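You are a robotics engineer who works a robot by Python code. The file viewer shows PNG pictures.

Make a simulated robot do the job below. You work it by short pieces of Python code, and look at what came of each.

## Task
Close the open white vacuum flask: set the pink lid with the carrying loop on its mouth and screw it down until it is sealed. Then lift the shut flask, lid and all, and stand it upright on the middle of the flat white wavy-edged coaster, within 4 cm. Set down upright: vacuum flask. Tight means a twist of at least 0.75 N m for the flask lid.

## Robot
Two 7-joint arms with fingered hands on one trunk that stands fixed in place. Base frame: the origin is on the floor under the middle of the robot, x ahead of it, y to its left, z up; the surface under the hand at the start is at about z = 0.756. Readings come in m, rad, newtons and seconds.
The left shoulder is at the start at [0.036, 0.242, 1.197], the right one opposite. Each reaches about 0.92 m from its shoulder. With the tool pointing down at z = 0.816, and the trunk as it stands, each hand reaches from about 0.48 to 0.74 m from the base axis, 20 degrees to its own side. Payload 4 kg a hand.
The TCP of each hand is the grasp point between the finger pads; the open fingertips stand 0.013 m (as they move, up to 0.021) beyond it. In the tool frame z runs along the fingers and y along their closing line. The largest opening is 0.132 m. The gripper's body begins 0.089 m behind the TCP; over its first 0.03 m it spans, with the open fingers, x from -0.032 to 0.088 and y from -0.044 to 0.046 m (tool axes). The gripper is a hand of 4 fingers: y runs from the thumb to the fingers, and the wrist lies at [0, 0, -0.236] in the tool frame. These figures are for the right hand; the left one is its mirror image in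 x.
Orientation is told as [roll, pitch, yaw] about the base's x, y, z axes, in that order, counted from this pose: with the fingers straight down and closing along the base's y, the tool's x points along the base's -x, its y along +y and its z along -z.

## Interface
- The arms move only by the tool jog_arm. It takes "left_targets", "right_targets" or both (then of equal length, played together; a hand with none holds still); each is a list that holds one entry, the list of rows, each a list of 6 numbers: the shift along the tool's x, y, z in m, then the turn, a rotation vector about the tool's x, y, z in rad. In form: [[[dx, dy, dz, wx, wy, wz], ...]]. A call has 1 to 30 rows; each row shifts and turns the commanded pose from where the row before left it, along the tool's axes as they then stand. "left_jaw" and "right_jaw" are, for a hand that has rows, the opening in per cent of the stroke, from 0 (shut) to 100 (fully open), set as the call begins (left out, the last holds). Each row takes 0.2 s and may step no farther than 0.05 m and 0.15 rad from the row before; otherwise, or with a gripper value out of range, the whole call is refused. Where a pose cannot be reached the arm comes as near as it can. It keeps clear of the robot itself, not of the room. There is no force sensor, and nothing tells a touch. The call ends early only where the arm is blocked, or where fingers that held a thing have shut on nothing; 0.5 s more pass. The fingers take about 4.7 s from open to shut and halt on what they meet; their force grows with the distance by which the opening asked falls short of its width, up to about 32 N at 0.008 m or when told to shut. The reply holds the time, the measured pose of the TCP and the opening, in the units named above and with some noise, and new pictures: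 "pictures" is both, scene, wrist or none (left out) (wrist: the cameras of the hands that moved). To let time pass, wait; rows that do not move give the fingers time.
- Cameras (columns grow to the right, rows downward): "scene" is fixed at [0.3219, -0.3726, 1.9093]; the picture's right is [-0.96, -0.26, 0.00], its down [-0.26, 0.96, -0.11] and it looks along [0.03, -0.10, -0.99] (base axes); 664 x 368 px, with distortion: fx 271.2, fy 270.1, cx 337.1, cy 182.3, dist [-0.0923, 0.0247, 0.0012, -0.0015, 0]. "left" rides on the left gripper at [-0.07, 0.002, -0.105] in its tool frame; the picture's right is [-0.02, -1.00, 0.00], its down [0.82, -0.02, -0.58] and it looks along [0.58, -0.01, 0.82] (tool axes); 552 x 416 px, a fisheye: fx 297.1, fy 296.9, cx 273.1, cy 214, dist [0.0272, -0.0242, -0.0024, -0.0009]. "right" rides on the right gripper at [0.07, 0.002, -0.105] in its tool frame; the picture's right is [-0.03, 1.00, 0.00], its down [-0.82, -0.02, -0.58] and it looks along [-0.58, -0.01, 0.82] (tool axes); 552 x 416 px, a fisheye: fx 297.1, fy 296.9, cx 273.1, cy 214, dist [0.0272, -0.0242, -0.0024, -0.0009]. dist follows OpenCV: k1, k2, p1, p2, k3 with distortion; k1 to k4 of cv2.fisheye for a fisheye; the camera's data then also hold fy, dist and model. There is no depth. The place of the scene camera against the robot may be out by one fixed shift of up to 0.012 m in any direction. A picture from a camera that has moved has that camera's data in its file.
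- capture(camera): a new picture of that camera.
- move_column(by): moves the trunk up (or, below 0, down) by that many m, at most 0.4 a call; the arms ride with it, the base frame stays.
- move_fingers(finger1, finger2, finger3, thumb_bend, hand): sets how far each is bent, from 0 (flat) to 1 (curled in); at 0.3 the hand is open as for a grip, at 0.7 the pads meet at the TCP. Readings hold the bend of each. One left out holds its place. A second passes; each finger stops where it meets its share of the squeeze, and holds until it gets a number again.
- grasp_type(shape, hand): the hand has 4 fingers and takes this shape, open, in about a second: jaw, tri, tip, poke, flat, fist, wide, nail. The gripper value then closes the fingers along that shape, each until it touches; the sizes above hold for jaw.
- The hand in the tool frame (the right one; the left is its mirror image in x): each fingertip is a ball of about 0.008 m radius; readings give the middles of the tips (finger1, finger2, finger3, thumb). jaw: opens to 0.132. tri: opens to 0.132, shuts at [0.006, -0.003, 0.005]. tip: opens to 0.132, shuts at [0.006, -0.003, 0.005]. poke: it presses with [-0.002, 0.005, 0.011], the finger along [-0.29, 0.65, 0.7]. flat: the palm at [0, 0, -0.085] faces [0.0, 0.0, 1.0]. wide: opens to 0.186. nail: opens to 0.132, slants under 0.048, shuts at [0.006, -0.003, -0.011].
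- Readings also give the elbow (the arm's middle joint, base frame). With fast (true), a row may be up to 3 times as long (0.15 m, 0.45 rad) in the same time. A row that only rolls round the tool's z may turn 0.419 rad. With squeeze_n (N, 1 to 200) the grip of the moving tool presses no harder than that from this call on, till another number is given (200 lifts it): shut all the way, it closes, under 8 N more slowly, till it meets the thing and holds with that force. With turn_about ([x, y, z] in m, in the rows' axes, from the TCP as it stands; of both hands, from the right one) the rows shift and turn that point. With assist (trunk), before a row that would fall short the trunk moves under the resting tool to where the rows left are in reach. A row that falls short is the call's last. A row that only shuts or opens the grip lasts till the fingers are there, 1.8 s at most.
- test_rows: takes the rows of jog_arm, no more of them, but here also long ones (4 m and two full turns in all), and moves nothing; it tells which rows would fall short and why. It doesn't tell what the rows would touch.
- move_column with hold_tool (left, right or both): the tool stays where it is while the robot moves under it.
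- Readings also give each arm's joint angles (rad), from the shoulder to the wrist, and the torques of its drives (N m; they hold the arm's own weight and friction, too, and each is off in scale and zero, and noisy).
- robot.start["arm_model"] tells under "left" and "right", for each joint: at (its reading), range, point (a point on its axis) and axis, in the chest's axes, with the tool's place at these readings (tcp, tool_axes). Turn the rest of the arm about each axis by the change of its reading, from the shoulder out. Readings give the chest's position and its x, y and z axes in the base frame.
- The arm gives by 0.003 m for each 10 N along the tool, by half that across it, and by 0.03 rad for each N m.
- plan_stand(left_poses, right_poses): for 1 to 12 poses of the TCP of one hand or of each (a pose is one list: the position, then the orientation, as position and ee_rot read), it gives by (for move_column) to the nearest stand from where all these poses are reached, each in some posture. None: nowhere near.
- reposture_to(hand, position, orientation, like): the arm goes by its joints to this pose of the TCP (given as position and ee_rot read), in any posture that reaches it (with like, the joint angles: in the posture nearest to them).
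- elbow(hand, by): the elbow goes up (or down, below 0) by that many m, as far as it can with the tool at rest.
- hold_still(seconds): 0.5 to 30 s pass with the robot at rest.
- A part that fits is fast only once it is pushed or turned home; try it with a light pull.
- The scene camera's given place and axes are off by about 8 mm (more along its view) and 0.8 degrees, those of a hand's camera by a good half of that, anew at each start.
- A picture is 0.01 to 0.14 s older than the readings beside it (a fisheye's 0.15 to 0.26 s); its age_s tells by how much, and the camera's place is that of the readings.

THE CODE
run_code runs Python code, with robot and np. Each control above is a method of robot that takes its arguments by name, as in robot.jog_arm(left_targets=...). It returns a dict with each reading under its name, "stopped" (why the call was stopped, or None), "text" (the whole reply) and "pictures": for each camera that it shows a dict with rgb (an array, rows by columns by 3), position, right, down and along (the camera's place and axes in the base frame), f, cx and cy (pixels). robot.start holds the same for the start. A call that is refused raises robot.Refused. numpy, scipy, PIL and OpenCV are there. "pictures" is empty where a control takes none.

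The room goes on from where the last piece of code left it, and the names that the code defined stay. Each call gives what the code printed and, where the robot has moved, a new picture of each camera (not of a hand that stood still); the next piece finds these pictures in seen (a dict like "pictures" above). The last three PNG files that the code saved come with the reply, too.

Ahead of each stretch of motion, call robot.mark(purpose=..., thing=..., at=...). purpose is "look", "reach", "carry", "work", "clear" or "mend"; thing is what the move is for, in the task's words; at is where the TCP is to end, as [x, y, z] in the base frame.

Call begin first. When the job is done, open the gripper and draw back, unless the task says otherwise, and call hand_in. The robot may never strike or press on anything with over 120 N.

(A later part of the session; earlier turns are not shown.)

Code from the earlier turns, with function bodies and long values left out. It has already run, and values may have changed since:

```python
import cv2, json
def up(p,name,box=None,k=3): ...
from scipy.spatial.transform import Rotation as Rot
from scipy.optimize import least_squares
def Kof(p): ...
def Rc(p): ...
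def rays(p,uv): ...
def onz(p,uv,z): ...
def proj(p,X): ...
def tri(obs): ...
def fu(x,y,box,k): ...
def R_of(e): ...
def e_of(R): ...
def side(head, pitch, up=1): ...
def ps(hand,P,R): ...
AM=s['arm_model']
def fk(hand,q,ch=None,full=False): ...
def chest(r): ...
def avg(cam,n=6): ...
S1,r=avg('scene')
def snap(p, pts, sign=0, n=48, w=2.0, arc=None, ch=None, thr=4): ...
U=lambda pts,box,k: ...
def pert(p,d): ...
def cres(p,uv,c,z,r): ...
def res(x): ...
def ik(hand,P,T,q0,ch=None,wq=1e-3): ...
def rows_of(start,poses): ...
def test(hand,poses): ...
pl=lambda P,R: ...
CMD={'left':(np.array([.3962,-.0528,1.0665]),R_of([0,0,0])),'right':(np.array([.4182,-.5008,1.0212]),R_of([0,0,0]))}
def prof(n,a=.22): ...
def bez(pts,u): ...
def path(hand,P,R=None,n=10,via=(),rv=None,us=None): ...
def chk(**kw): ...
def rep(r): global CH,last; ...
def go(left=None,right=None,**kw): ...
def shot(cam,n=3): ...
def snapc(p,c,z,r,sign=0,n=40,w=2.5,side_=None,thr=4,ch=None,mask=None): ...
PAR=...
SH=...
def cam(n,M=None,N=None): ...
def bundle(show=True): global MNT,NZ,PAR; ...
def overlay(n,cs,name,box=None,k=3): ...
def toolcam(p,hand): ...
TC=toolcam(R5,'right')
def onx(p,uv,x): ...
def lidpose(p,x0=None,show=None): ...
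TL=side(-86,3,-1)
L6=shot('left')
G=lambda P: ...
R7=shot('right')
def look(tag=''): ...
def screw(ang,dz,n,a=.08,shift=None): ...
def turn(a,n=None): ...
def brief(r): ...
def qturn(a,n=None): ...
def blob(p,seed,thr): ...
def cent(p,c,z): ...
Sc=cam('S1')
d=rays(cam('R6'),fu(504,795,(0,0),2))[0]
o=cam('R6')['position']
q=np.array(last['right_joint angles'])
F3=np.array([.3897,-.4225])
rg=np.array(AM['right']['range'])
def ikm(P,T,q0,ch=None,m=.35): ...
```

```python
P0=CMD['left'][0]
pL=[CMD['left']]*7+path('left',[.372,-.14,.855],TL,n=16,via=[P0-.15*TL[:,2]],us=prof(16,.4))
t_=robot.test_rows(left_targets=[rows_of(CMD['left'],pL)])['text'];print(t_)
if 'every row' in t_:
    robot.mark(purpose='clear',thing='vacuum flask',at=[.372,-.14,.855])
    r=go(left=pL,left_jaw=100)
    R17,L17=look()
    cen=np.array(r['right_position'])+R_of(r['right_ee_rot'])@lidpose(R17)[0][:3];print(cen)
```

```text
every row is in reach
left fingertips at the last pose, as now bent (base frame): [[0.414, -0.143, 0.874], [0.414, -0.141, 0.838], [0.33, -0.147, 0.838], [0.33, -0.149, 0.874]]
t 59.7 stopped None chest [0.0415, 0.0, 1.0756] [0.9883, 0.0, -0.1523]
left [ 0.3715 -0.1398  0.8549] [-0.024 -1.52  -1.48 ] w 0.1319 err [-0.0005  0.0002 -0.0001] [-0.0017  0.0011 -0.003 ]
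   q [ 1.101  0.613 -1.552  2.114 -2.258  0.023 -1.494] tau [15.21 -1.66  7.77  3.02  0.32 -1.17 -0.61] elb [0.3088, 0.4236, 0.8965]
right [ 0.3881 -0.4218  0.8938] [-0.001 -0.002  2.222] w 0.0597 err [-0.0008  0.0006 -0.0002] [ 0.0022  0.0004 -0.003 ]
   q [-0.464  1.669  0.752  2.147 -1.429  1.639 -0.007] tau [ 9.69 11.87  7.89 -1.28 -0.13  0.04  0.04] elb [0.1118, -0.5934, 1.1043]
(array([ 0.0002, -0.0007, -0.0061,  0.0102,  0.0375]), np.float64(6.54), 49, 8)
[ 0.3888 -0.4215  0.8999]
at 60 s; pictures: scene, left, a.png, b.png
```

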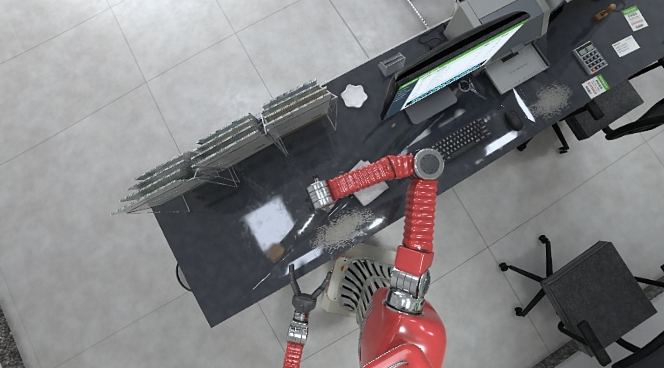

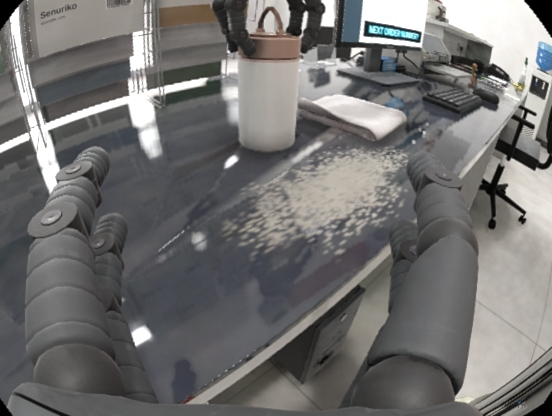

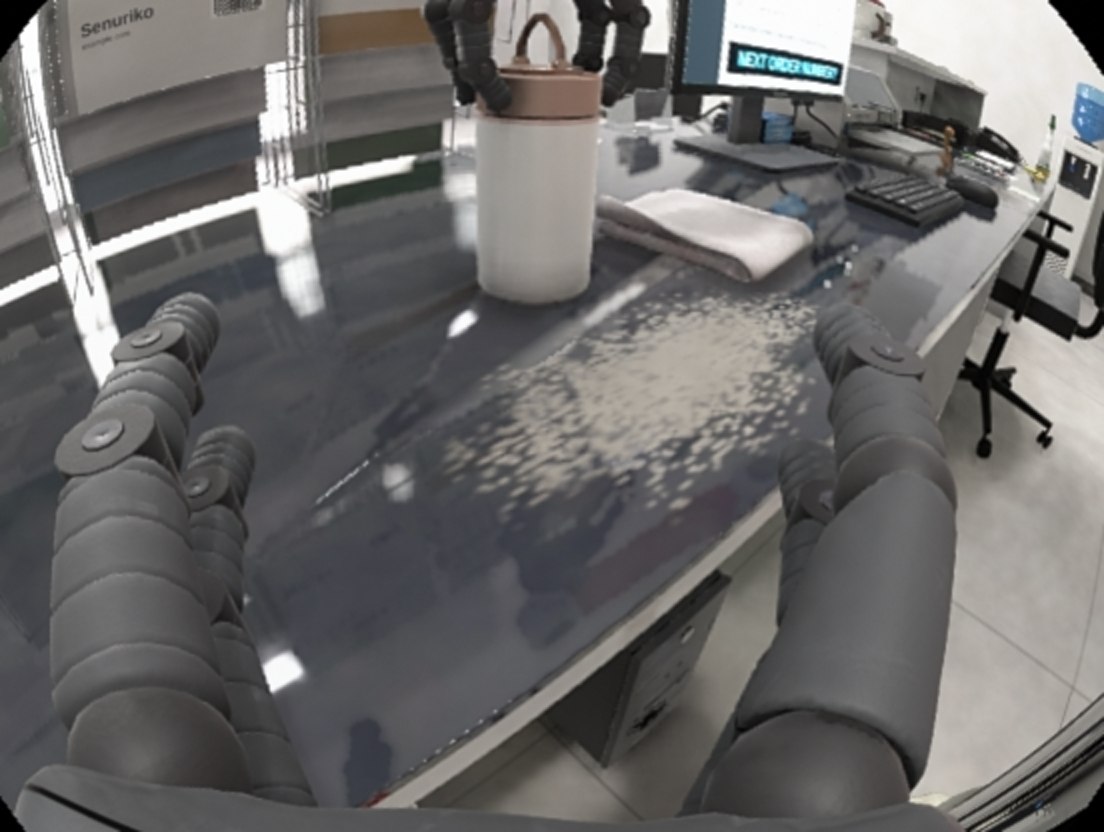

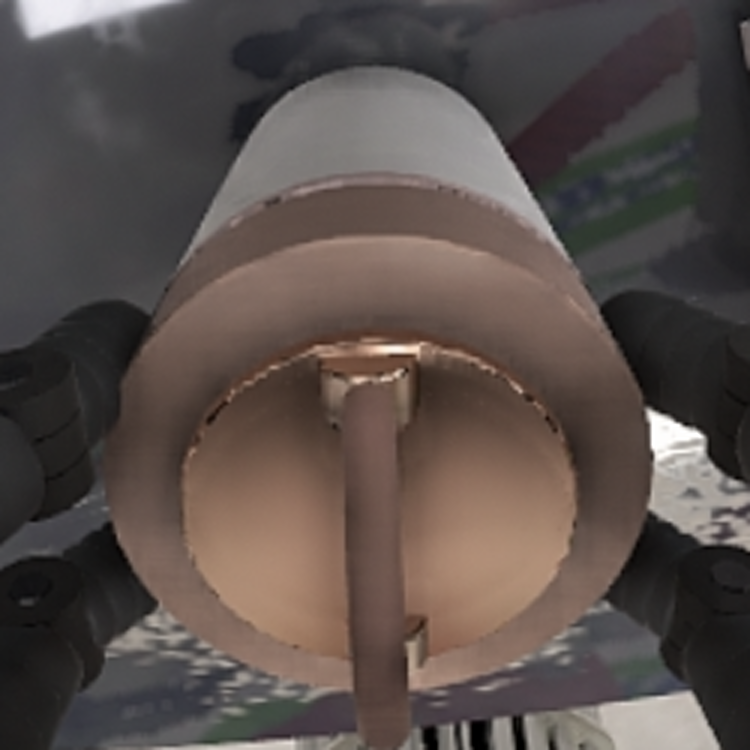

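```python
F3=np.array([.3893,-.4219]);PT=33;HD=-88
TG=side(HD,PT,1);GR=np.r_[F3,.836]-.004*TG[:,2]
P0,R0_=CMD['right'];h0=np.degrees(np.arctan2(R0_[1,0],R0_[0,0]));print(h0)
piv=[(P0+(GR-P0)*u,side(h0+(HD-h0)*(1-(1-u)**2),90+(PT-90)*u,1)) for u in prof(14,.3)]
chk(right=piv)
CO=np.array([.393,-.909])
def carry(u):
    c=bez([F3,[.36,-.55],[.29,-.63],CO],u);T=side(HD+(-72-HD)*min(1,u/.65),PT,1)
    return np.r_[c,.836+.055-.02*u**3]-.004*T[:,2],T
car=[(GR+[0,0,.05],TG)]+[carry(u) for u in np.linspace(.1,1,10)];car.append((car[-1][0]-[0,0,.032],car[-1][1]))
chk(right=piv+car)
outl=np.array([[x_,sg*y_,z_] for sg in(1,-1) for x_ in(-.03,.03) for y_,z_ in((.052,.01),(.064,-.014),(.072,-.048),(.06,-.07),(.052,-.09),(.05,-.14),(.045,-.19),(.05,-.236),(.05,-.27))])
for u in np.linspace(.5,1,11):
    P,T=carry(u);X=outl@T.T+P
    print(round(u,2),P.round(3),[round(float(np.linalg.norm(X[:,:2]-o,axis=1).min()),3) for o in([.43,-.735],[.263,-.803])])
```

```text
-52.51689058339184
right_targets 14 0.0057 0.1391
every row is in reach
right fingertips at the last pose, as now bent (base frame): [[0.352, -0.433, 0.852], [0.351, -0.413, 0.822], [0.427, -0.411, 0.822], [0.428, -0.43, 0.852]]
right_targets 26 0.0824 0.1391
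every row is in reach
right fingertips at the last pose, as now bent (base frame): [[0.359, -0.93, 0.855], [0.353, -0.911, 0.825], [0.425, -0.888, 0.825], [0.431, -0.907, 0.855]]
0.5 [ 0.341 -0.606  0.891] [0.123, 0.164]
0.55 [ 0.339 -0.627  0.89 ] [0.104, 0.141]
0.6 [ 0.338 -0.651  0.889] [0.083, 0.118]
0.65 [ 0.338 -0.675  0.888] [0.063, 0.094]
0.7 [ 0.34  -0.702  0.886] [0.042, 0.071]
0.75 [ 0.344 -0.73   0.885] [0.029, 0.051]
0.8 [ 0.349 -0.76   0.883] [0.021, 0.033]
0.85 [ 0.357 -0.793  0.881] [0.018, 0.021]
0.9 [ 0.366 -0.828  0.879] [0.021, 0.018]
0.95 [ 0.378 -0.865  0.876] [0.041, 0.036]
1.0 [ 0.392 -0.906  0.873] [0.042, 0.041]
at 60 s; pictures: scene
```

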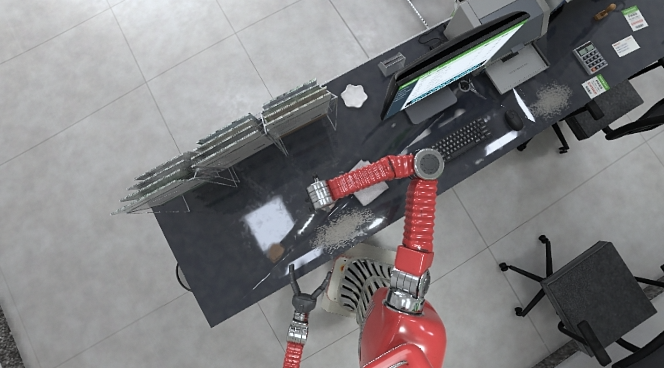

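```python
piv=[(P0,R0_)]*6+[(P0+(GR-P0)*u,side(h0+(HD-h0)*(1-(1-u)**2),90+(PT-90)*u,1)) for u in prof(19,.3)]
robot.mark(purpose='reach',thing='vacuum flask',at=[float(v) for v in GR])
r=go(right=piv,right_jaw=90)
R18=shot('right');L18=shot('left');up(R18,'a.png',None,2);up(L18,'b.png',(150,0,400,200),4)
```

```text
t 66.5 stopped None chest [0.0415, 0.0002, 1.076] [0.9884, 0.0, -0.152]
left [ 0.3715 -0.14    0.8554] [-0.026 -1.52  -1.48 ] w 0.1319 err [-0.0005  0.      0.0004] [-0.0017  0.0012 -0.005 ]
   q [ 1.1    0.611 -1.552  2.114 -2.258  0.024 -1.494] tau [15.57 -1.01  7.76  2.71  0.32 -1.17 -0.61] elb [0.3088, 0.4236, 0.8965]
right [ 0.3878 -0.4181  0.84  ] [0.001 0.988 1.609] w 0.1177 err [-0.0014  0.0004  0.0018] [0.0068 0.0008 0.0025]
   q [-0.913  2.447  0.59   2.283 -1.826  1.827  1.438] tau [14.44  3.35  4.77 -0.53 -0.15  0.98  0.06] elb [0.3161, -0.4569, 1.1932]
at 67 s; pictures: scene, right, a.png, b.png
```

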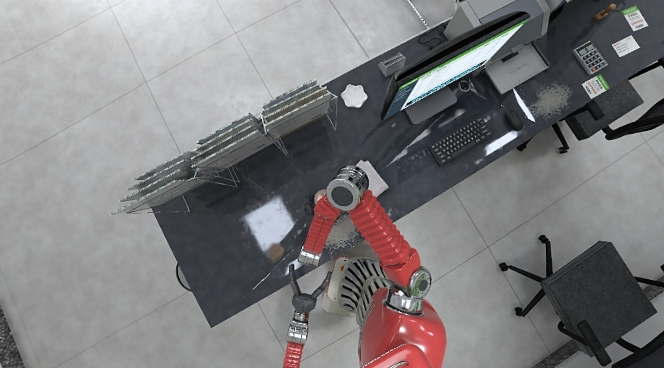

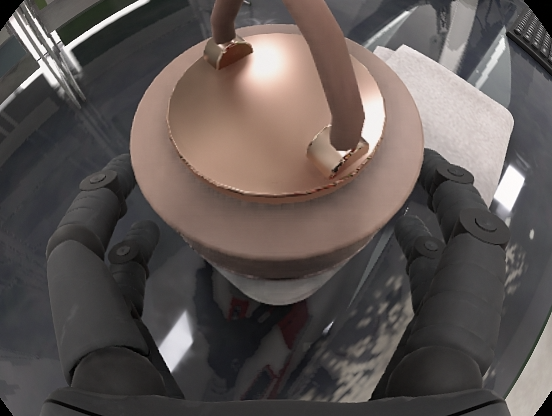

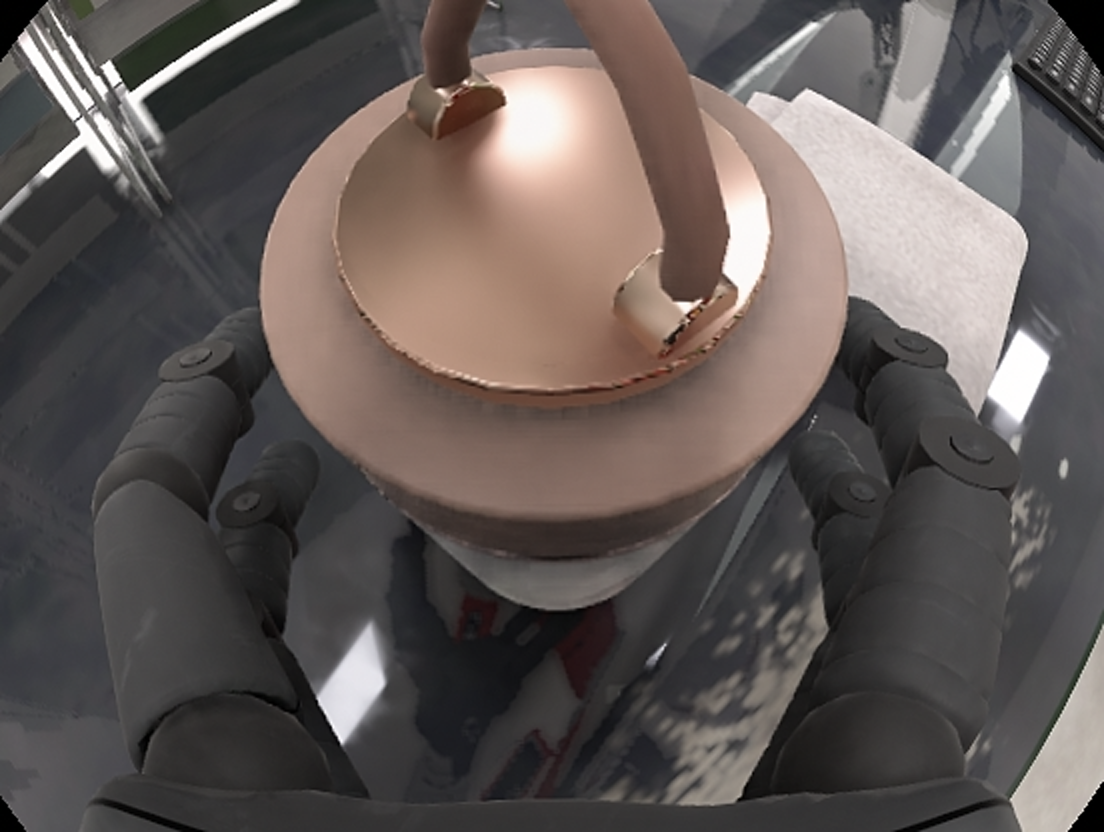

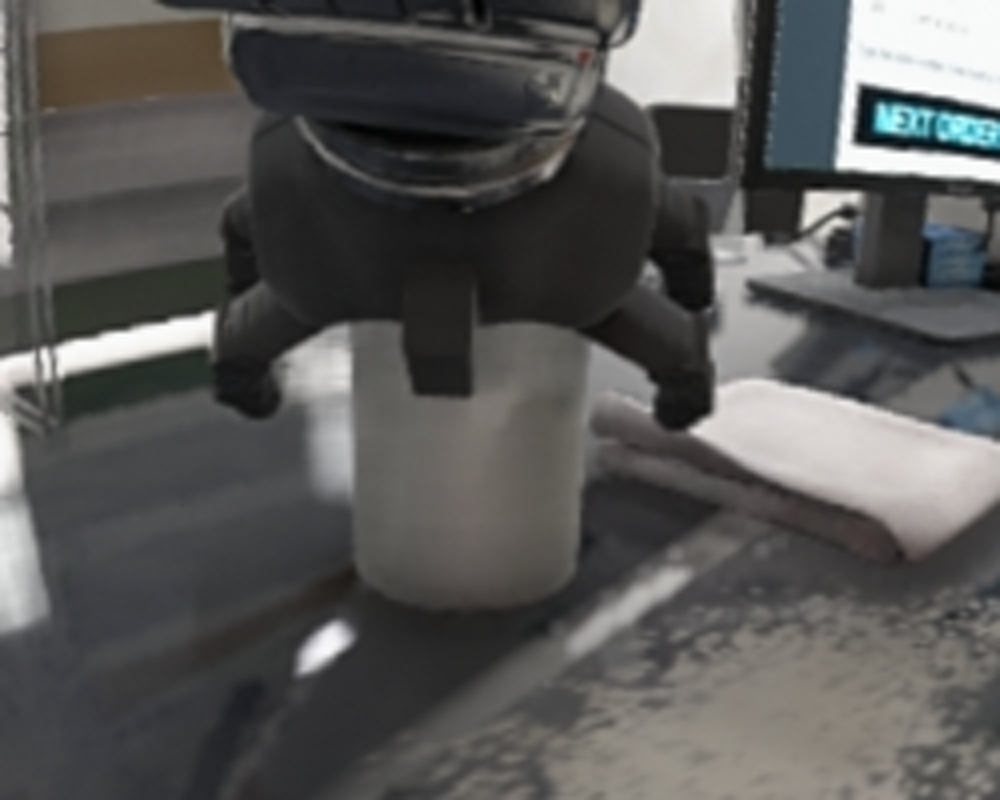

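```python
r=go(right=[CMD['right']],right_jaw=0);print(r['right_fingertips'])
R19=shot('right');L19=shot('left');up(R19,'a.png',None,2);up(L19,'b.png',(150,0,400,200),4)
GRIP=(np.array(r['right_position']),R_of(r['right_ee_rot']))
print('cloth corner',tri([(cam('L6'),fu(662,314,(0,0),2)),(cam('L2'),fu(592,426,(150,30),4)),(Sc,fu(264,798,(290,20),5))]))
```

```text
t 69.6 stopped None chest [0.0413, 0.0003, 1.076] [0.9884, 0.0, -0.1518]
left [ 0.373  -0.1383  0.8574] [-0.019 -1.522 -1.484] w 0.1319 err [0.001  0.0017 0.0024] [-0.0036  0.0007 -0.002 ]
   q [ 1.1    0.611 -1.552  2.114 -2.258  0.024 -1.494] tau [14.74 -1.55  8.01  3.34  0.25 -1.16 -0.56] elb [0.3088, 0.4236, 0.8965]
right [ 0.388  -0.4179  0.84  ] [0.001 0.993 1.607] w 0.0648 err [-0.0012  0.0006  0.0018] [0.0018 0.0006 0.0005]
   q [-0.915  2.449  0.59   2.281 -1.826  1.827  1.44 ] tau [14.59  2.66  4.25 -0.99 -0.36  0.91  0.05] elb [0.3189, -0.4553, 1.1861]
[[0.0178, 0.0397, 0.0053], [-0.0176, 0.0411, 0.0051], [-0.0174, -0.0413, 0.0048], [0.0189, -0.0406, 0.0058]]
cloth corner (array([ 0.3424, -0.5248,  0.7917]), [array([0.7, 1.1]), array([-1.5, -0.5]), array([0.6, 0.2])])
at 70 s; pictures: scene, right, a.png, b.png
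```

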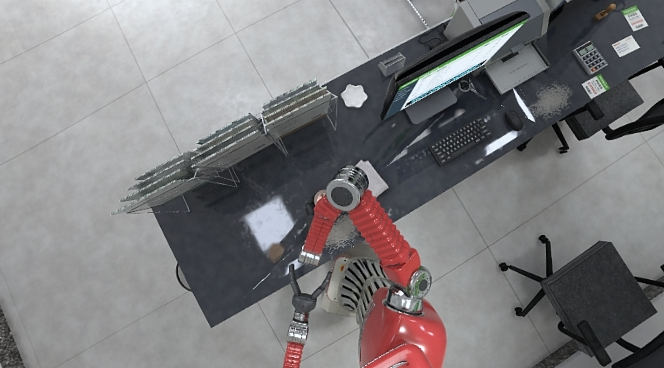

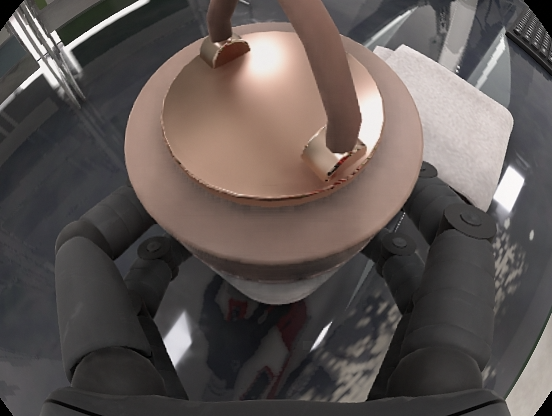

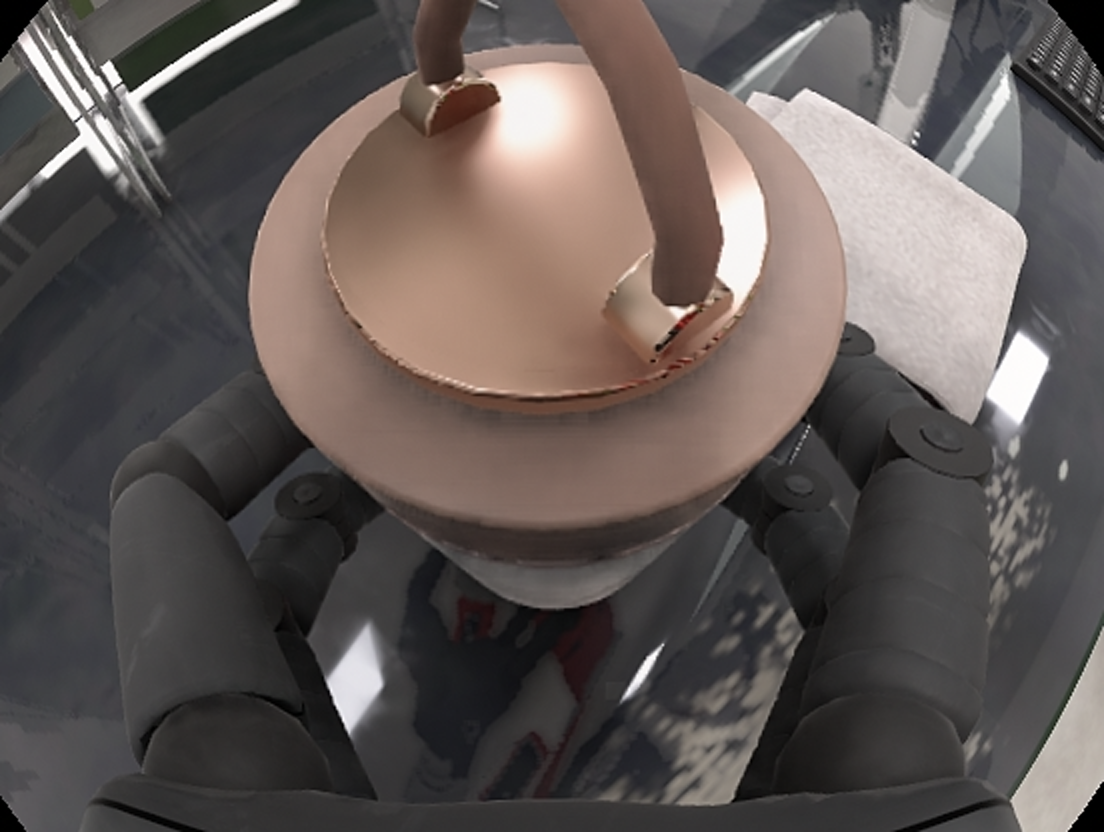

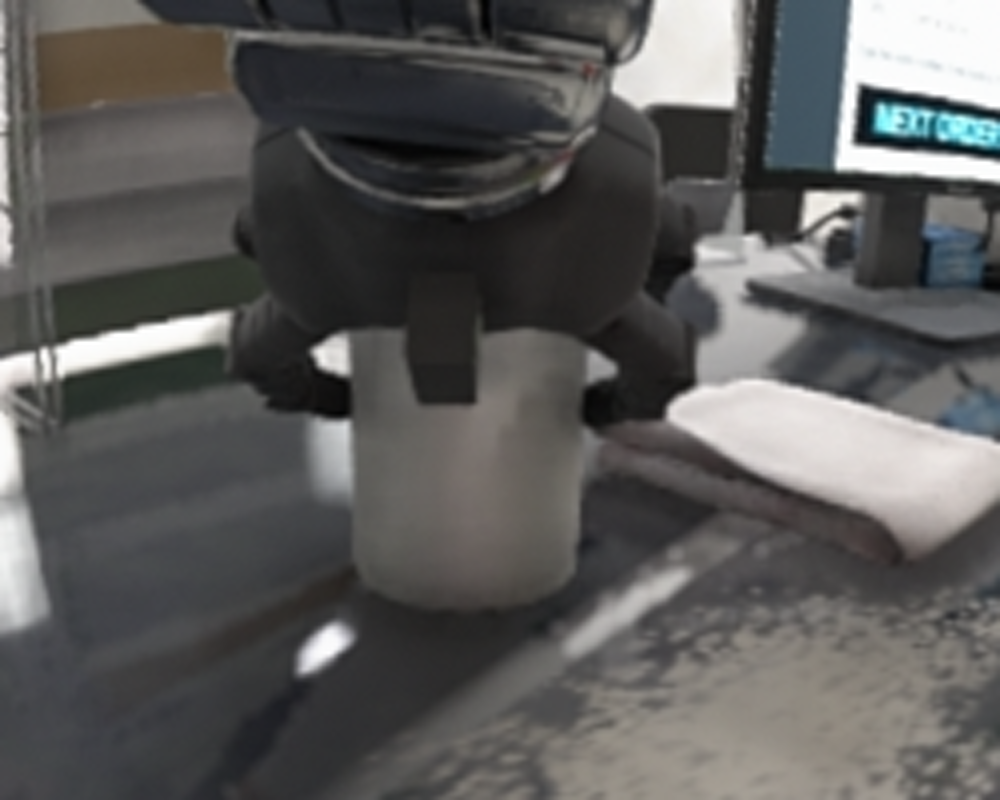

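```python
def ss(x):x=np.clip(x,0,1);return x*x*(3-2*x)
def carry(u):
    c=bez([F3,[.365,-.55],[.287,-.63],CO],u);T=side(HD+(-72-HD)*ss(u/.65),PT,1)
    h=.068*np.sqrt(1-(1-min(1,u/.16))**2)-.043*ss((u-.62)/.38)
    return np.r_[c,.836+h]-.004*T[:,2],T
def along(f,u0,u1,n,a=.3):
    uu=u0+(u1-u0)*np.linspace(0,1,600)**2;P=np.array([f(u)[0] for u in uu]);L=np.r_[0,np.cumsum(np.linalg.norm(np.diff(P,axis=0),axis=1))]
    return [f(np.interp(v*L[-1],L,uu)) for v in prof(n,a)]
pR=along(carry,0,.68,20)
t_=robot.test_rows(right_targets=[rows_of(CMD['right'],pR)])['text'];print(t_,[p.round(3).tolist() for p,_ in pR[:9]])
if 'every row' in t_:
    robot.mark(purpose='carry',thing='vacuum flask',at=[.392,-.906,.843])
    r=go(right=pR)
    R20=shot('right');L20=shot('left');S20=shot('scene');up(R20,'a.png',None,2);up(L20,'b.png',(190,0,400,140),5);up(S20,'c.png',(290,50,430,200),6)
```

```text
every row is in reach
right fingertips at the last pose, as now bent (base frame): [[0.305, -0.716, 0.917], [0.298, -0.697, 0.887], [0.376, -0.672, 0.887], [0.382, -0.691, 0.918]] [[0.389, -0.419, 0.84], [0.389, -0.419, 0.846], [0.389, -0.42, 0.855], [0.388, -0.425, 0.868], [0.386, -0.433, 0.882], [0.383, -0.448, 0.897], [0.377, -0.468, 0.905], [0.37, -0.49, 0.906], [0.364, -0.512, 0.906]]
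t 74.1 stopped None chest [0.0398, 0.0001, 1.077] [0.9885, 0.0001, -0.1514]
left [ 0.373  -0.1387  0.8573] [-0.021 -1.522 -1.482] w 0.1319 err [0.001  0.0013 0.0023] [-0.0036  0.0008 -0.002 ]
   q [ 1.1    0.611 -1.553  2.112 -2.258  0.023 -1.494] tau [14.77 -1.56  8.19  3.19  0.27 -1.1  -0.61] elb [0.306, 0.4228, 0.897]
right [ 0.3381 -0.6905  0.9025] [0.005 0.993 1.888] w 0.0644 err [-0.0008  0.0005 -0.0008] [ 0.0009  0.0032 -0.0011]
   q [ 0.239  2.248 -0.773  2.279 -2.512  1.119  0.778] tau [ 4.87 14.98  5.56 -3.1  -1.04  1.14  0.06] elb [0.0657, -0.5317, 1.281]
at 74 s; pictures: scene, right, a.png, b.png, c.png
```

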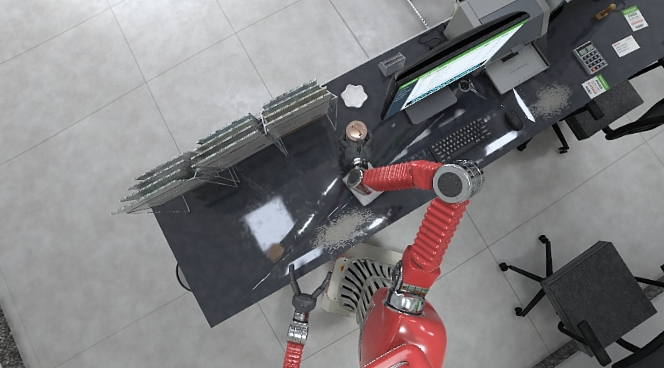

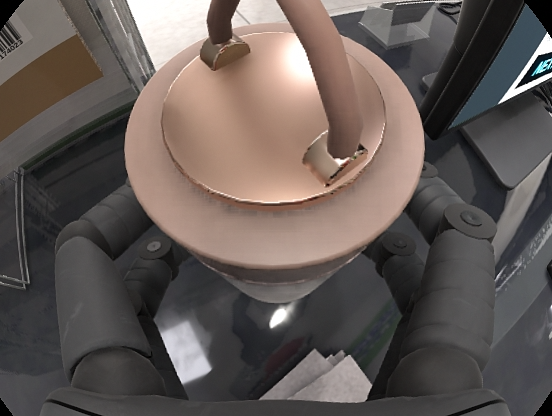

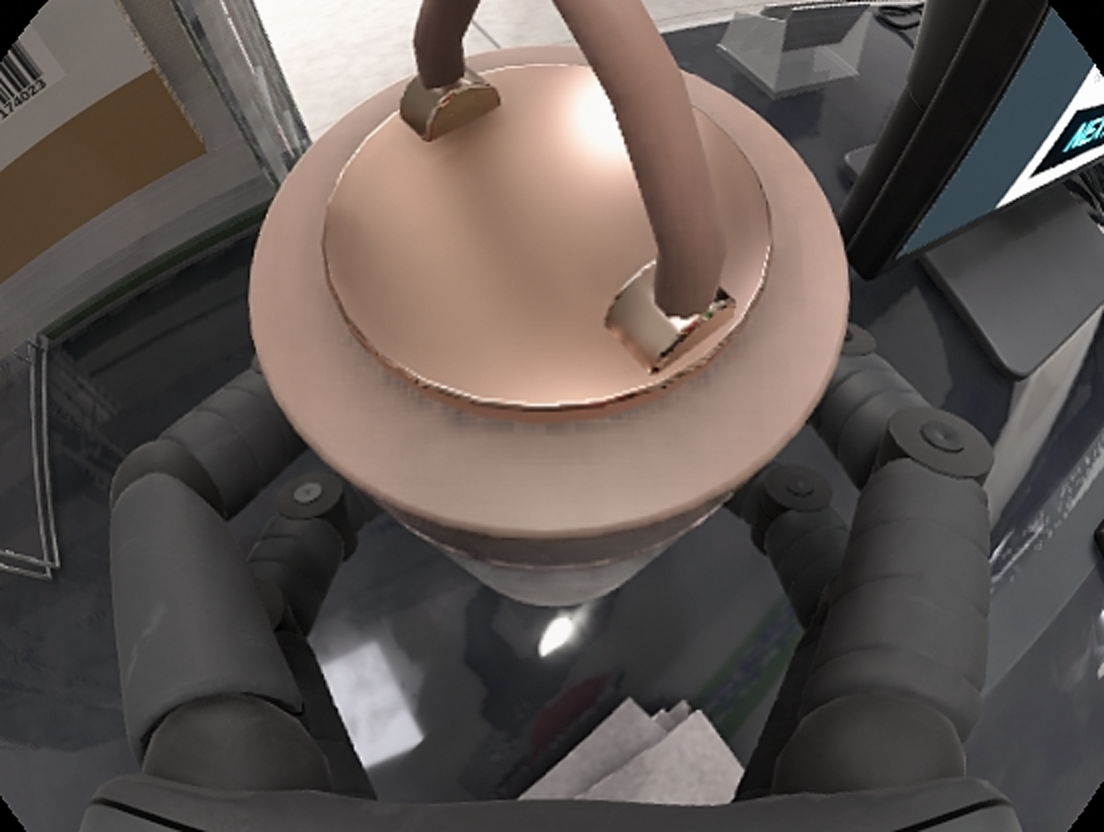

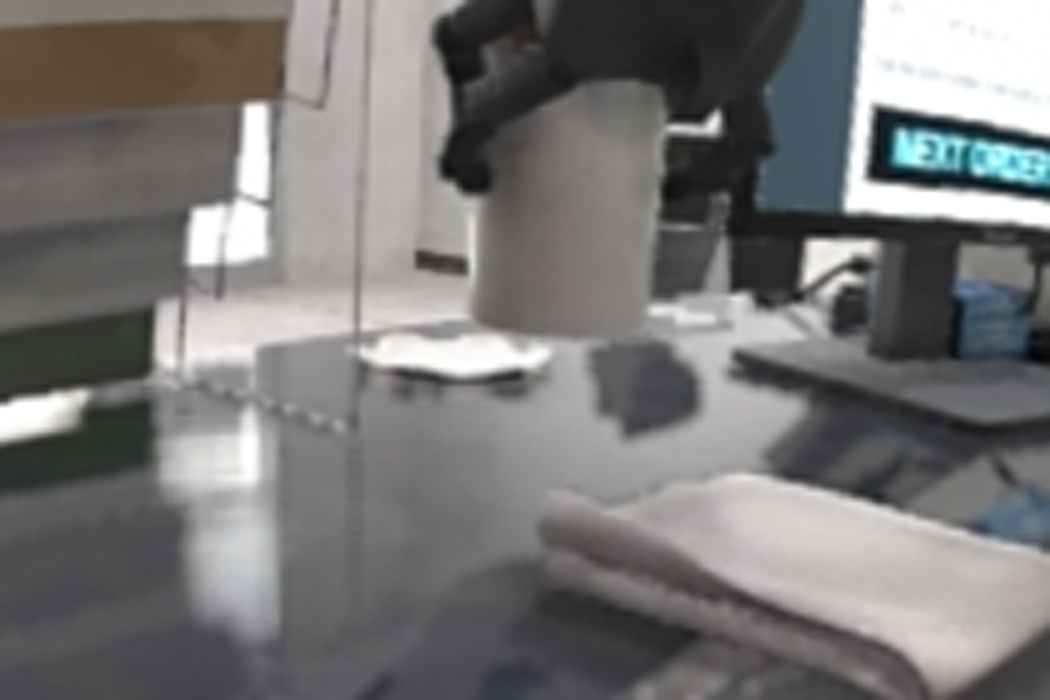

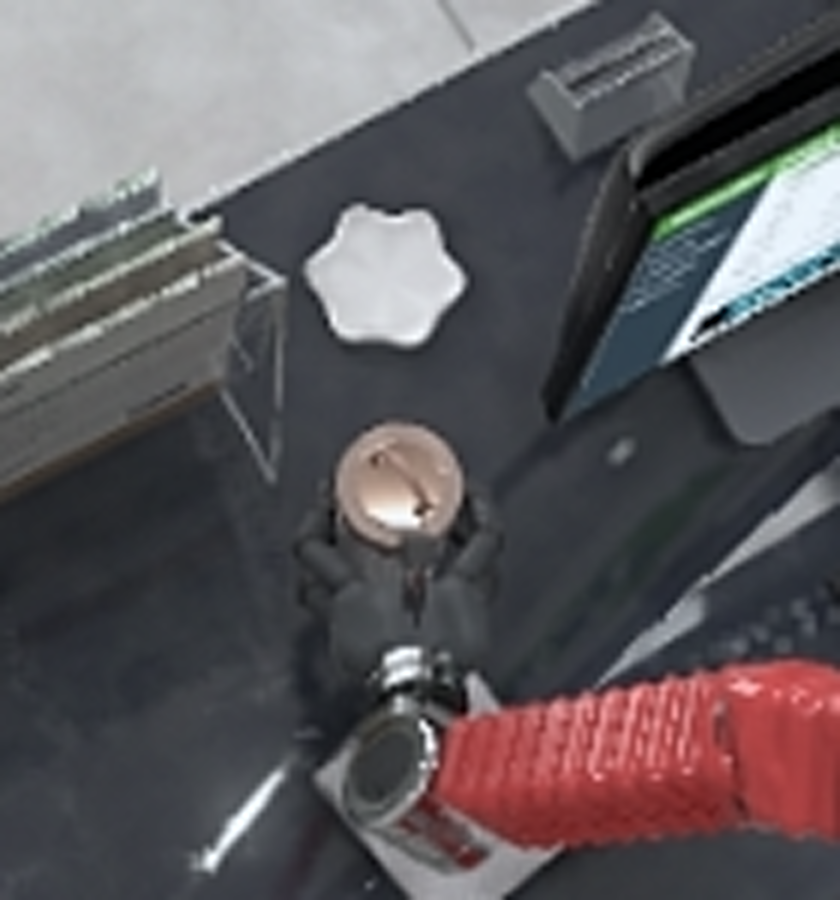

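```python
SH['R20']=('right',R20);SH['L20']=('left',L20);c20=cam('R20');l20=cam('L20');del SH['R20'],SH['L20']
print('lid in scene',onz(Sc,fu(400,485,(290,50),6),.961))
print('coaster in scene',onz(Sc,fu(386,277,(290,50),6),.765))
print('mon bl',tri([(Sc,fu(460,497,(290,20),5)),(c20,fu(870,278,(0,0),2))]))
d=rays(c20,fu(923,5,(0,0),2))[0];o=c20['position'];print('mon back edge',[(o+d*(y-o[1])/d[1]).round(3) for y in(-.80,-.82,-.84)])
print('acr edge in R20',[(proj(c20,[.43,-.735,z])[0]*2).round() for z in(.756,.85,.92,.96)])
for uv in((353,428),(368,5)):
    d=rays(l20,fu(*uv,(190,0),5))[0];o=l20['position'];print('acr from left',(o+d*(-.735-o[1])/d[1]).round(3))
d=rays(l20,fu(455,357,(190,0),5))[0];print('coaster from left',(o+d*(-.909-o[1])/d[1]).round(3))
def flaskpose(p,x0=None):
    t=dict(TC);t['rgb']=p['rgb'];M0=TG.T
    x=np.array(x0 if x0 is not None else np.r_[TG.T@(np.r_[F3,.8975]-GRIP[0]),0,0.])
    def lc(x):
        M=M0@Rot.from_rotvec([x[3],x[4],0]).as_matrix();q=dict(t);q['position']=M.T@(t['position']-x[:3])
        for k in('right','down','along'):q[k]=M.T@t[k]
        return q
    c=np.zeros(2)
    for w in(10,6,3,1.5):
        a=snapc(lc(x),c,0,PAR['lr'],0,w=w,n=90,thr=8);b=snapc(lc(x),c,-.1405,PAR['rb'],-1,w=max(w/2,2),side_=(-35,35),n=16,thr=3)
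        so=least_squares(lambda x:np.r_[cres(lc(x),a,c,0,PAR['lr']),cres(lc(x),b,c,-.1405,PAR['rb'])*2 if len(b) else [],x[3:]/.1],x,loss='cauchy',f_scale=w/3,x_scale=[.001,.001,.001,.01,.01]);x=so.x
    M=M0@Rot.from_rotvec([x[3],x[4],0]).as_matrix()
    return x,'top',TG@x[:3],'base',TG@(x[:3]+M@[0,0,-.1415]),round(so.cost,1),len(a),len(b)
for p in(R18,R19,R20):print(flaskpose(p))
```

```text
lid in scene [[ 0.3403 -0.6903  0.961 ]]
coaster in scene [[ 0.3947 -0.9084  0.765 ]]
mon bl (array([ 0.2526, -0.7945,  0.8632]), [array([0.4, 0.6]), array([-2.5, -3.2])])
mon back edge [array([ 0.276, -0.8  ,  0.964]), array([ 0.269, -0.82 ,  0.957]), array([ 0.263, -0.84 ,  0.95 ])]
acr edge in R20 [array([403., 402.]), array([344., 296.]), array([272., 156.]), array([217.,  38.])]
acr from left [ 0.43  -0.735  0.754]
acr from left [ 0.427 -0.735  0.954]
coaster from left [ 0.39  -0.909  0.757]
(array([ 0.0523, -0.0002, -0.0307, -0.0071,  0.0008]), 'top', array([ 0.0003, -0.0028,  0.0606]), 'base', array([ 0.0001, -0.0038, -0.0809]), np.float64(4.5), 81, 16)
(array([ 0.0527, -0.001 , -0.0321, -0.0163, -0.0016]), 'top', array([ 0.0011, -0.0017,  0.0617]), 'base', array([ 0.0013, -0.004 , -0.0798]), np.float64(4.8), 80, 16)
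(array([ 0.0521, -0.0008, -0.0327, -0.0288, -0.0021]), 'top', array([ 0.0009, -0.0009,  0.0616]), 'base', array([ 0.0012, -0.005 , -0.0799]), np.float64(4.2), 81, 16)
at 74 s; pictures: none, as the robot has not moved
```

```python
CO=np.array([.392,-.9085])
def carry2(u):
    v=min(u,1);c=bez([F3,[.365,-.55],[.287,-.63],CO],v);T=side(-72,PT+1.2*ss((v-.68)/.32),1)
    h=.068-.043*ss((v-.62)/.38)
    return np.r_[c,.836+h]-.004*T[:,2],T
pR=along(carry2,.68,1,16,.35);Pe,Te=pR[-1]
pR[-1]=(Pe-[0,0,.002],Te);pR+=[(np.r_[Pe[:2],z],Te) for z in(.857,.854,.852)]
t_=robot.test_rows(right_targets=[rows_of(CMD['right'],pR)])['text'];print(t_,Pe)
if 'every row' in t_:
    r=go(right=pR)
    R21=shot('right');L21=shot('left');S21=shot('scene');up(R21,'a.png',None,2);up(L21,'b.png',(240,20,340,100),10);up(S21,'c.png',(290,50,430,200),6);print(flaskpose(R21))
```

```text
every row is in reach
right fingertips at the last pose, as now bent (base frame): [[0.356, -0.93, 0.866], [0.349, -0.911, 0.836], [0.427, -0.886, 0.836], [0.432, -0.906, 0.867]] [ 0.391  -0.9054  0.8632]
t 78.7 stopped None chest [0.0399, 0.0002, 1.077] [0.9885, 0.0001, -0.1515]
left [ 0.3731 -0.1387  0.8573] [-0.021 -1.522 -1.484] w 0.1319 err [0.0011 0.0013 0.0023] [-0.0036  0.0008 -0.004 ]
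   q [ 1.1    0.611 -1.553  2.114 -2.258  0.023 -1.494] tau [14.75 -1.48  8.11  3.36  0.25 -1.12 -0.56] elb [0.308, 0.4199, 0.8961]
right [ 0.3894 -0.9045  0.8542] [0.008 0.971 1.886] w 0.0644 err [-0.0016  0.0009  0.0022] [ 0.0014  0.0052 -0.0056]
   q [-0.01   1.934 -0.634  1.429 -2.393  0.654  0.347] tau [ 7.43 21.54  5.9  -5.52 -0.81  0.54 -0.01] elb [0.1011, -0.5775, 1.1761]
(array([ 0.052 , -0.0008, -0.0327, -0.0291, -0.0003]), 'top', array([ 0.0009, -0.0009,  0.0614]), 'base', array([ 0.0009, -0.005 , -0.08  ]), np.float64(6.1), 76, 12)
at 79 s; pictures: scene, right, a.png, b.png, c.png
```

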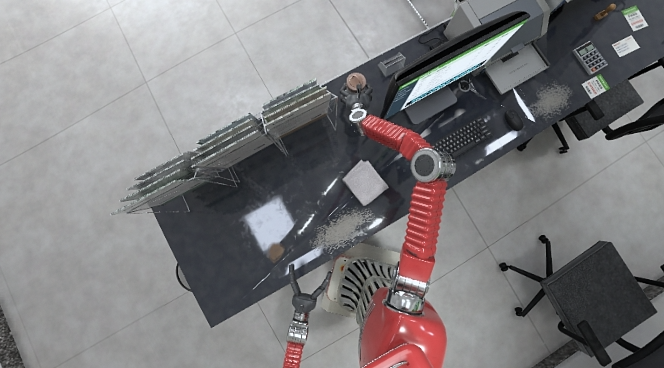

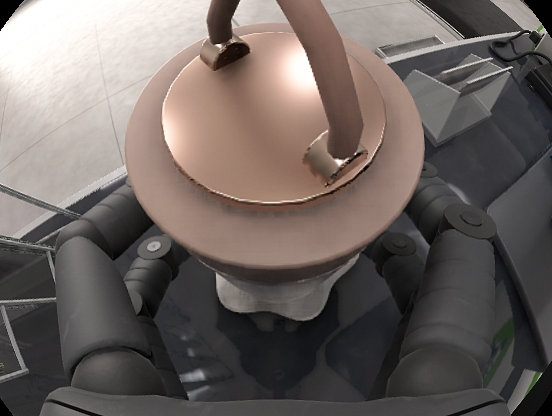

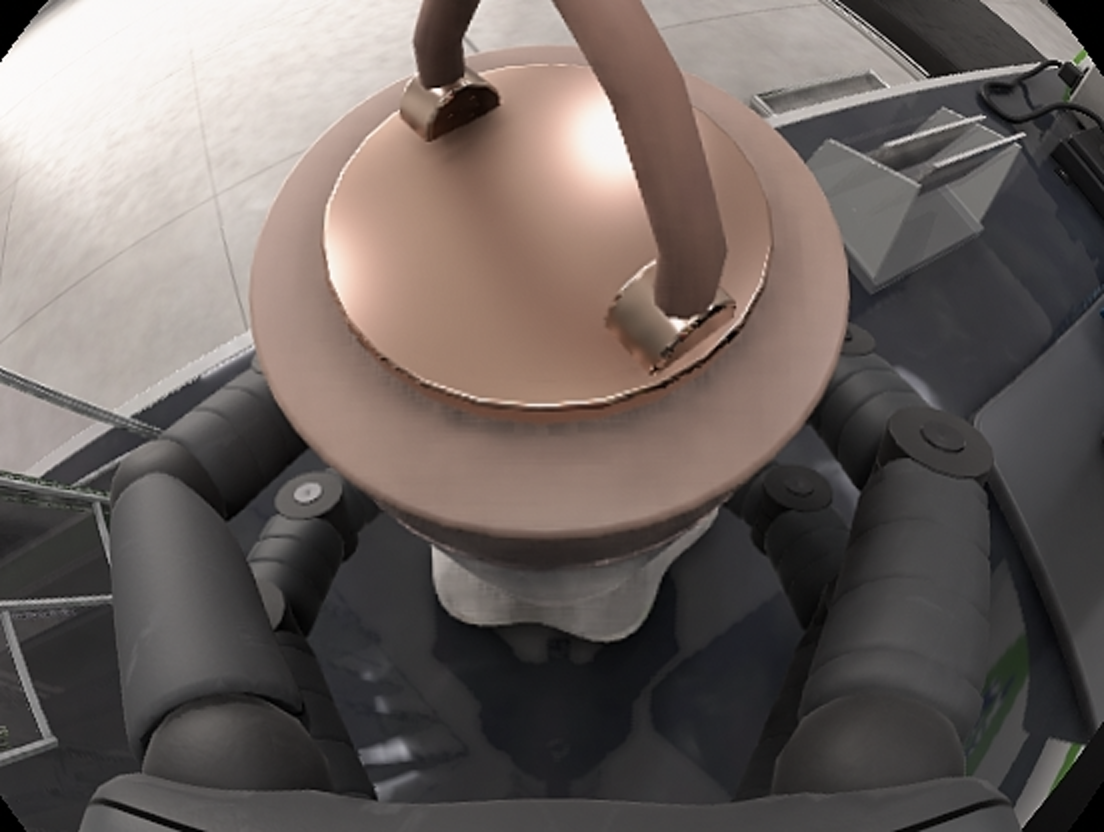

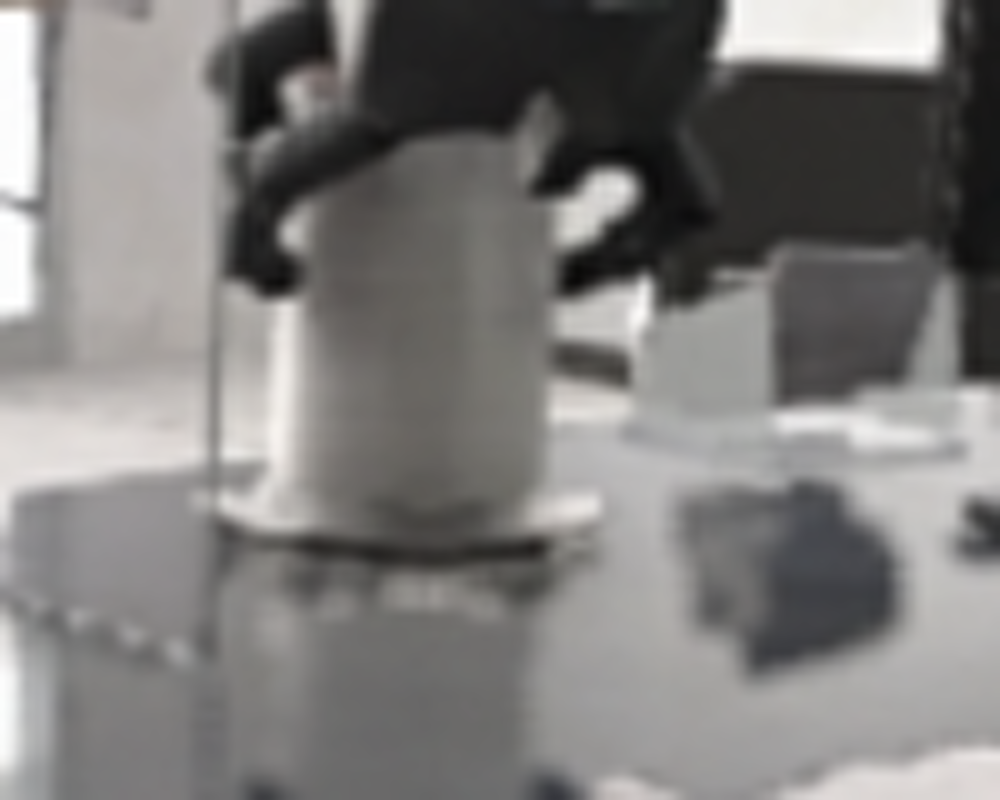

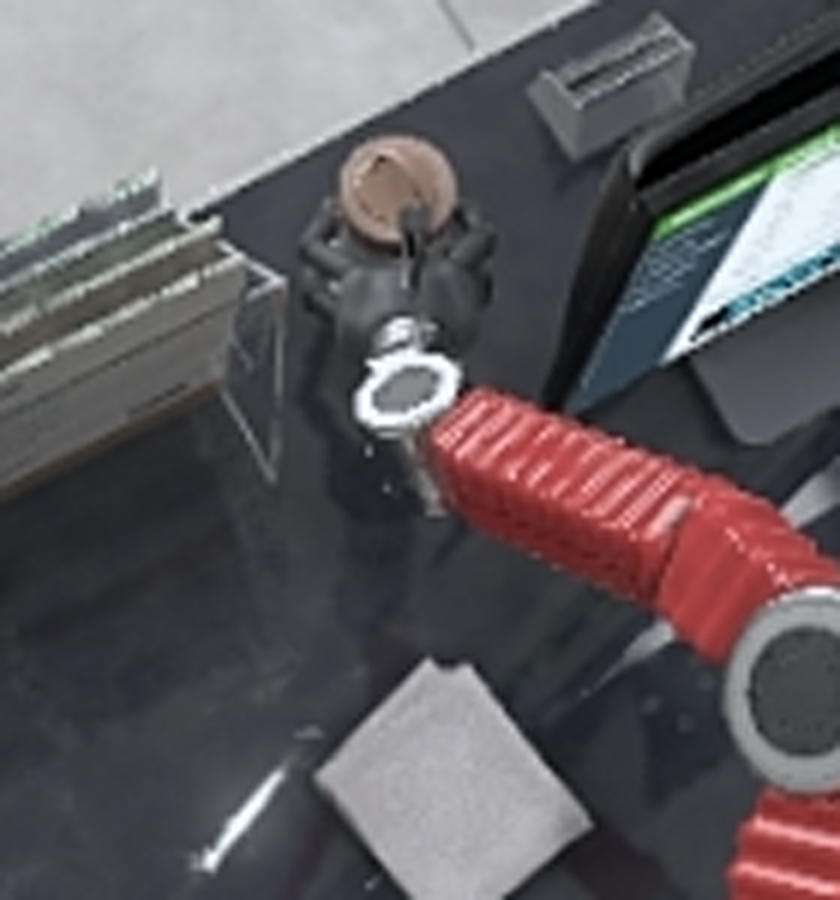

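```python
SH['t']=('right',R21);c21=cam('t');del SH['t']
cs=onz(Sc,blob(S1,(354,96),125),.765)[:,:2];c0=cent(Sc,blob(S1,(354,96),125),.765)[:2]/1000
an=np.arctan2(*(cs-c0).T[::-1]);rr=np.linalg.norm(cs-c0,axis=1)+.002
A=lambda a:np.c_[np.ones(len(a)),np.cos(6*a),np.sin(6*a)];k=np.linalg.lstsq(A(an),rr,rcond=None)[0];print(c0,k)
e=onz(c21,U([(433,555),(435,590),(450,614),(480,626),(520,624),(560,629),(600,641),(630,636),(652,607),(668,567),(700,536),(718,510)],(0,0),2),.765)[:,:2]
so=least_squares(lambda c:np.linalg.norm(e-c,axis=1)-A(np.arctan2(*(e-c).T[::-1]))@k,c0);print('coaster',so.x,so.fun)
M=Rc(c21)@Rc(TC).T;fp=flaskpose(R21)
print('flask top/base',[c21['position']+M@(TG.T@fp[i]-TC['position']) for i in(2,4)]);print('scene lid',onz(Sc,fu(399,189,(290,50),6),.915))
```

```text
[ 0.396  -0.9093] [0.0547 0.0016 0.0039]
coaster [ 0.3907 -0.9141] [-0.001   0.0009  0.0005 -0.0004 -0.0007 -0.0003  0.0005  0.0008 -0.0005 -0.001   0.0003  0.001 ]
flask top/base [array([ 0.3902, -0.9075,  0.9145]), array([ 0.3893, -0.9084,  0.773 ])]
scene lid [[ 0.393  -0.9022  0.915 ]]
at 79 s; pictures: none, as the robot has not moved
```

```python
P0,Te=CMD['right'];c=P0[:2]+[.002,-.006]
r=go(right=path('right',[*c,.8415],n=6,via=[[*c,.851]]))
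for i in range(3):
    tq=r['right_joint torques']
    if tq[1]<18.8 and tq[3]>-4.7:break
    r=go(right=path('right',CMD['right'][0]-[0,0,.002],n=2))
R22=shot('right');L22=shot('left');up(R22,'a.png',None,2);up(L22,'b.png',(240,20,340,100),10);print(flaskpose(R22))
```

```text
t 80.2 stopped None chest [0.0399, 0.0002, 1.077] [0.9885, 0.0001, -0.1515]
left [ 0.3731 -0.1387  0.8573] [-0.022 -1.522 -1.481] w 0.1319 err [0.0011 0.0013 0.0023] [-0.0036  0.0008 -0.002 ]
   q [ 1.1    0.611 -1.553  2.114 -2.258  0.023 -1.494] tau [14.73 -1.73  7.95  2.85  0.25 -1.13 -0.63] elb [0.308, 0.4199, 0.8961]
right [ 0.3901 -0.9102  0.8442] [0.007 0.97  1.887] w 0.0647 err [-0.0029  0.0012  0.0027] [ 0.0025  0.005  -0.0037]
   q [-0.033  1.897 -0.602  1.391 -2.403  0.651  0.326] tau [ 7.88 21.52  6.07 -5.34 -0.96  0.45  0.07] elb [0.1014, -0.5832, 1.163]
t 80.8 stopped None chest [0.0398, 0.0003, 1.077] [0.9885, 0.0001, -0.1514]
left [ 0.373  -0.1385  0.8573] [-0.02  -1.52  -1.483] w 0.1319 err [0.001  0.0015 0.0023] [-0.0016  0.0009 -0.002 ]
   q [ 1.1    0.611 -1.553  2.112 -2.258  0.023 -1.494] tau [14.58 -1.63  7.94  3.24  0.37 -1.14 -0.62] elb [0.308, 0.4199, 0.8961]
right [ 0.3915 -0.9124  0.8433] [0.008 0.972 1.886] w 0.0647 err [-0.0015 -0.001   0.0038] [ 0.0004  0.0049 -0.0056]
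   q [-0.037  1.892 -0.595  1.386 -2.405  0.653  0.323] tau [ 7.93 20.45  5.76 -4.4  -0.81  0.37  0.04] elb [0.1019, -0.5825, 1.1628]
t 81.5 stopped None chest [0.0393, 0.0006, 1.0772] [0.9885, 0.0, -0.1511]
left [ 0.3728 -0.1383  0.8574] [-0.018 -1.52  -1.485] w 0.1319 err [0.0008 0.0017 0.0024] [-0.0016  0.0008 -0.002 ]
   q [ 1.1    0.611 -1.553  2.112 -2.258  0.023 -1.494] tau [14.64 -1.59  7.67  3.21  0.3  -1.12 -0.63] elb [0.3096, 0.4201, 0.8973]
right [ 0.3916 -0.9126  0.8429] [0.002 0.975 1.882] w 0.0647 err [-0.0014 -0.0012  0.0054] [-0.0014  0.0007 -0.0046]
   q [-0.037  1.887 -0.593  1.384 -2.409  0.653  0.323] tau [ 5.69 17.67  4.53 -2.96 -0.14  0.   -0.1 ] elb [0.104, -0.5845, 1.1651]
(array([ 0.0522, -0.001 , -0.0325, -0.0255,  0.0022]), 'top', array([ 0.001 , -0.0011,  0.0615]), 'base', array([ 0.0007, -0.0047, -0.08  ]), np.float64(5.0), 76, 16)
at 81 s; pictures: scene, right, a.png, b.png
```

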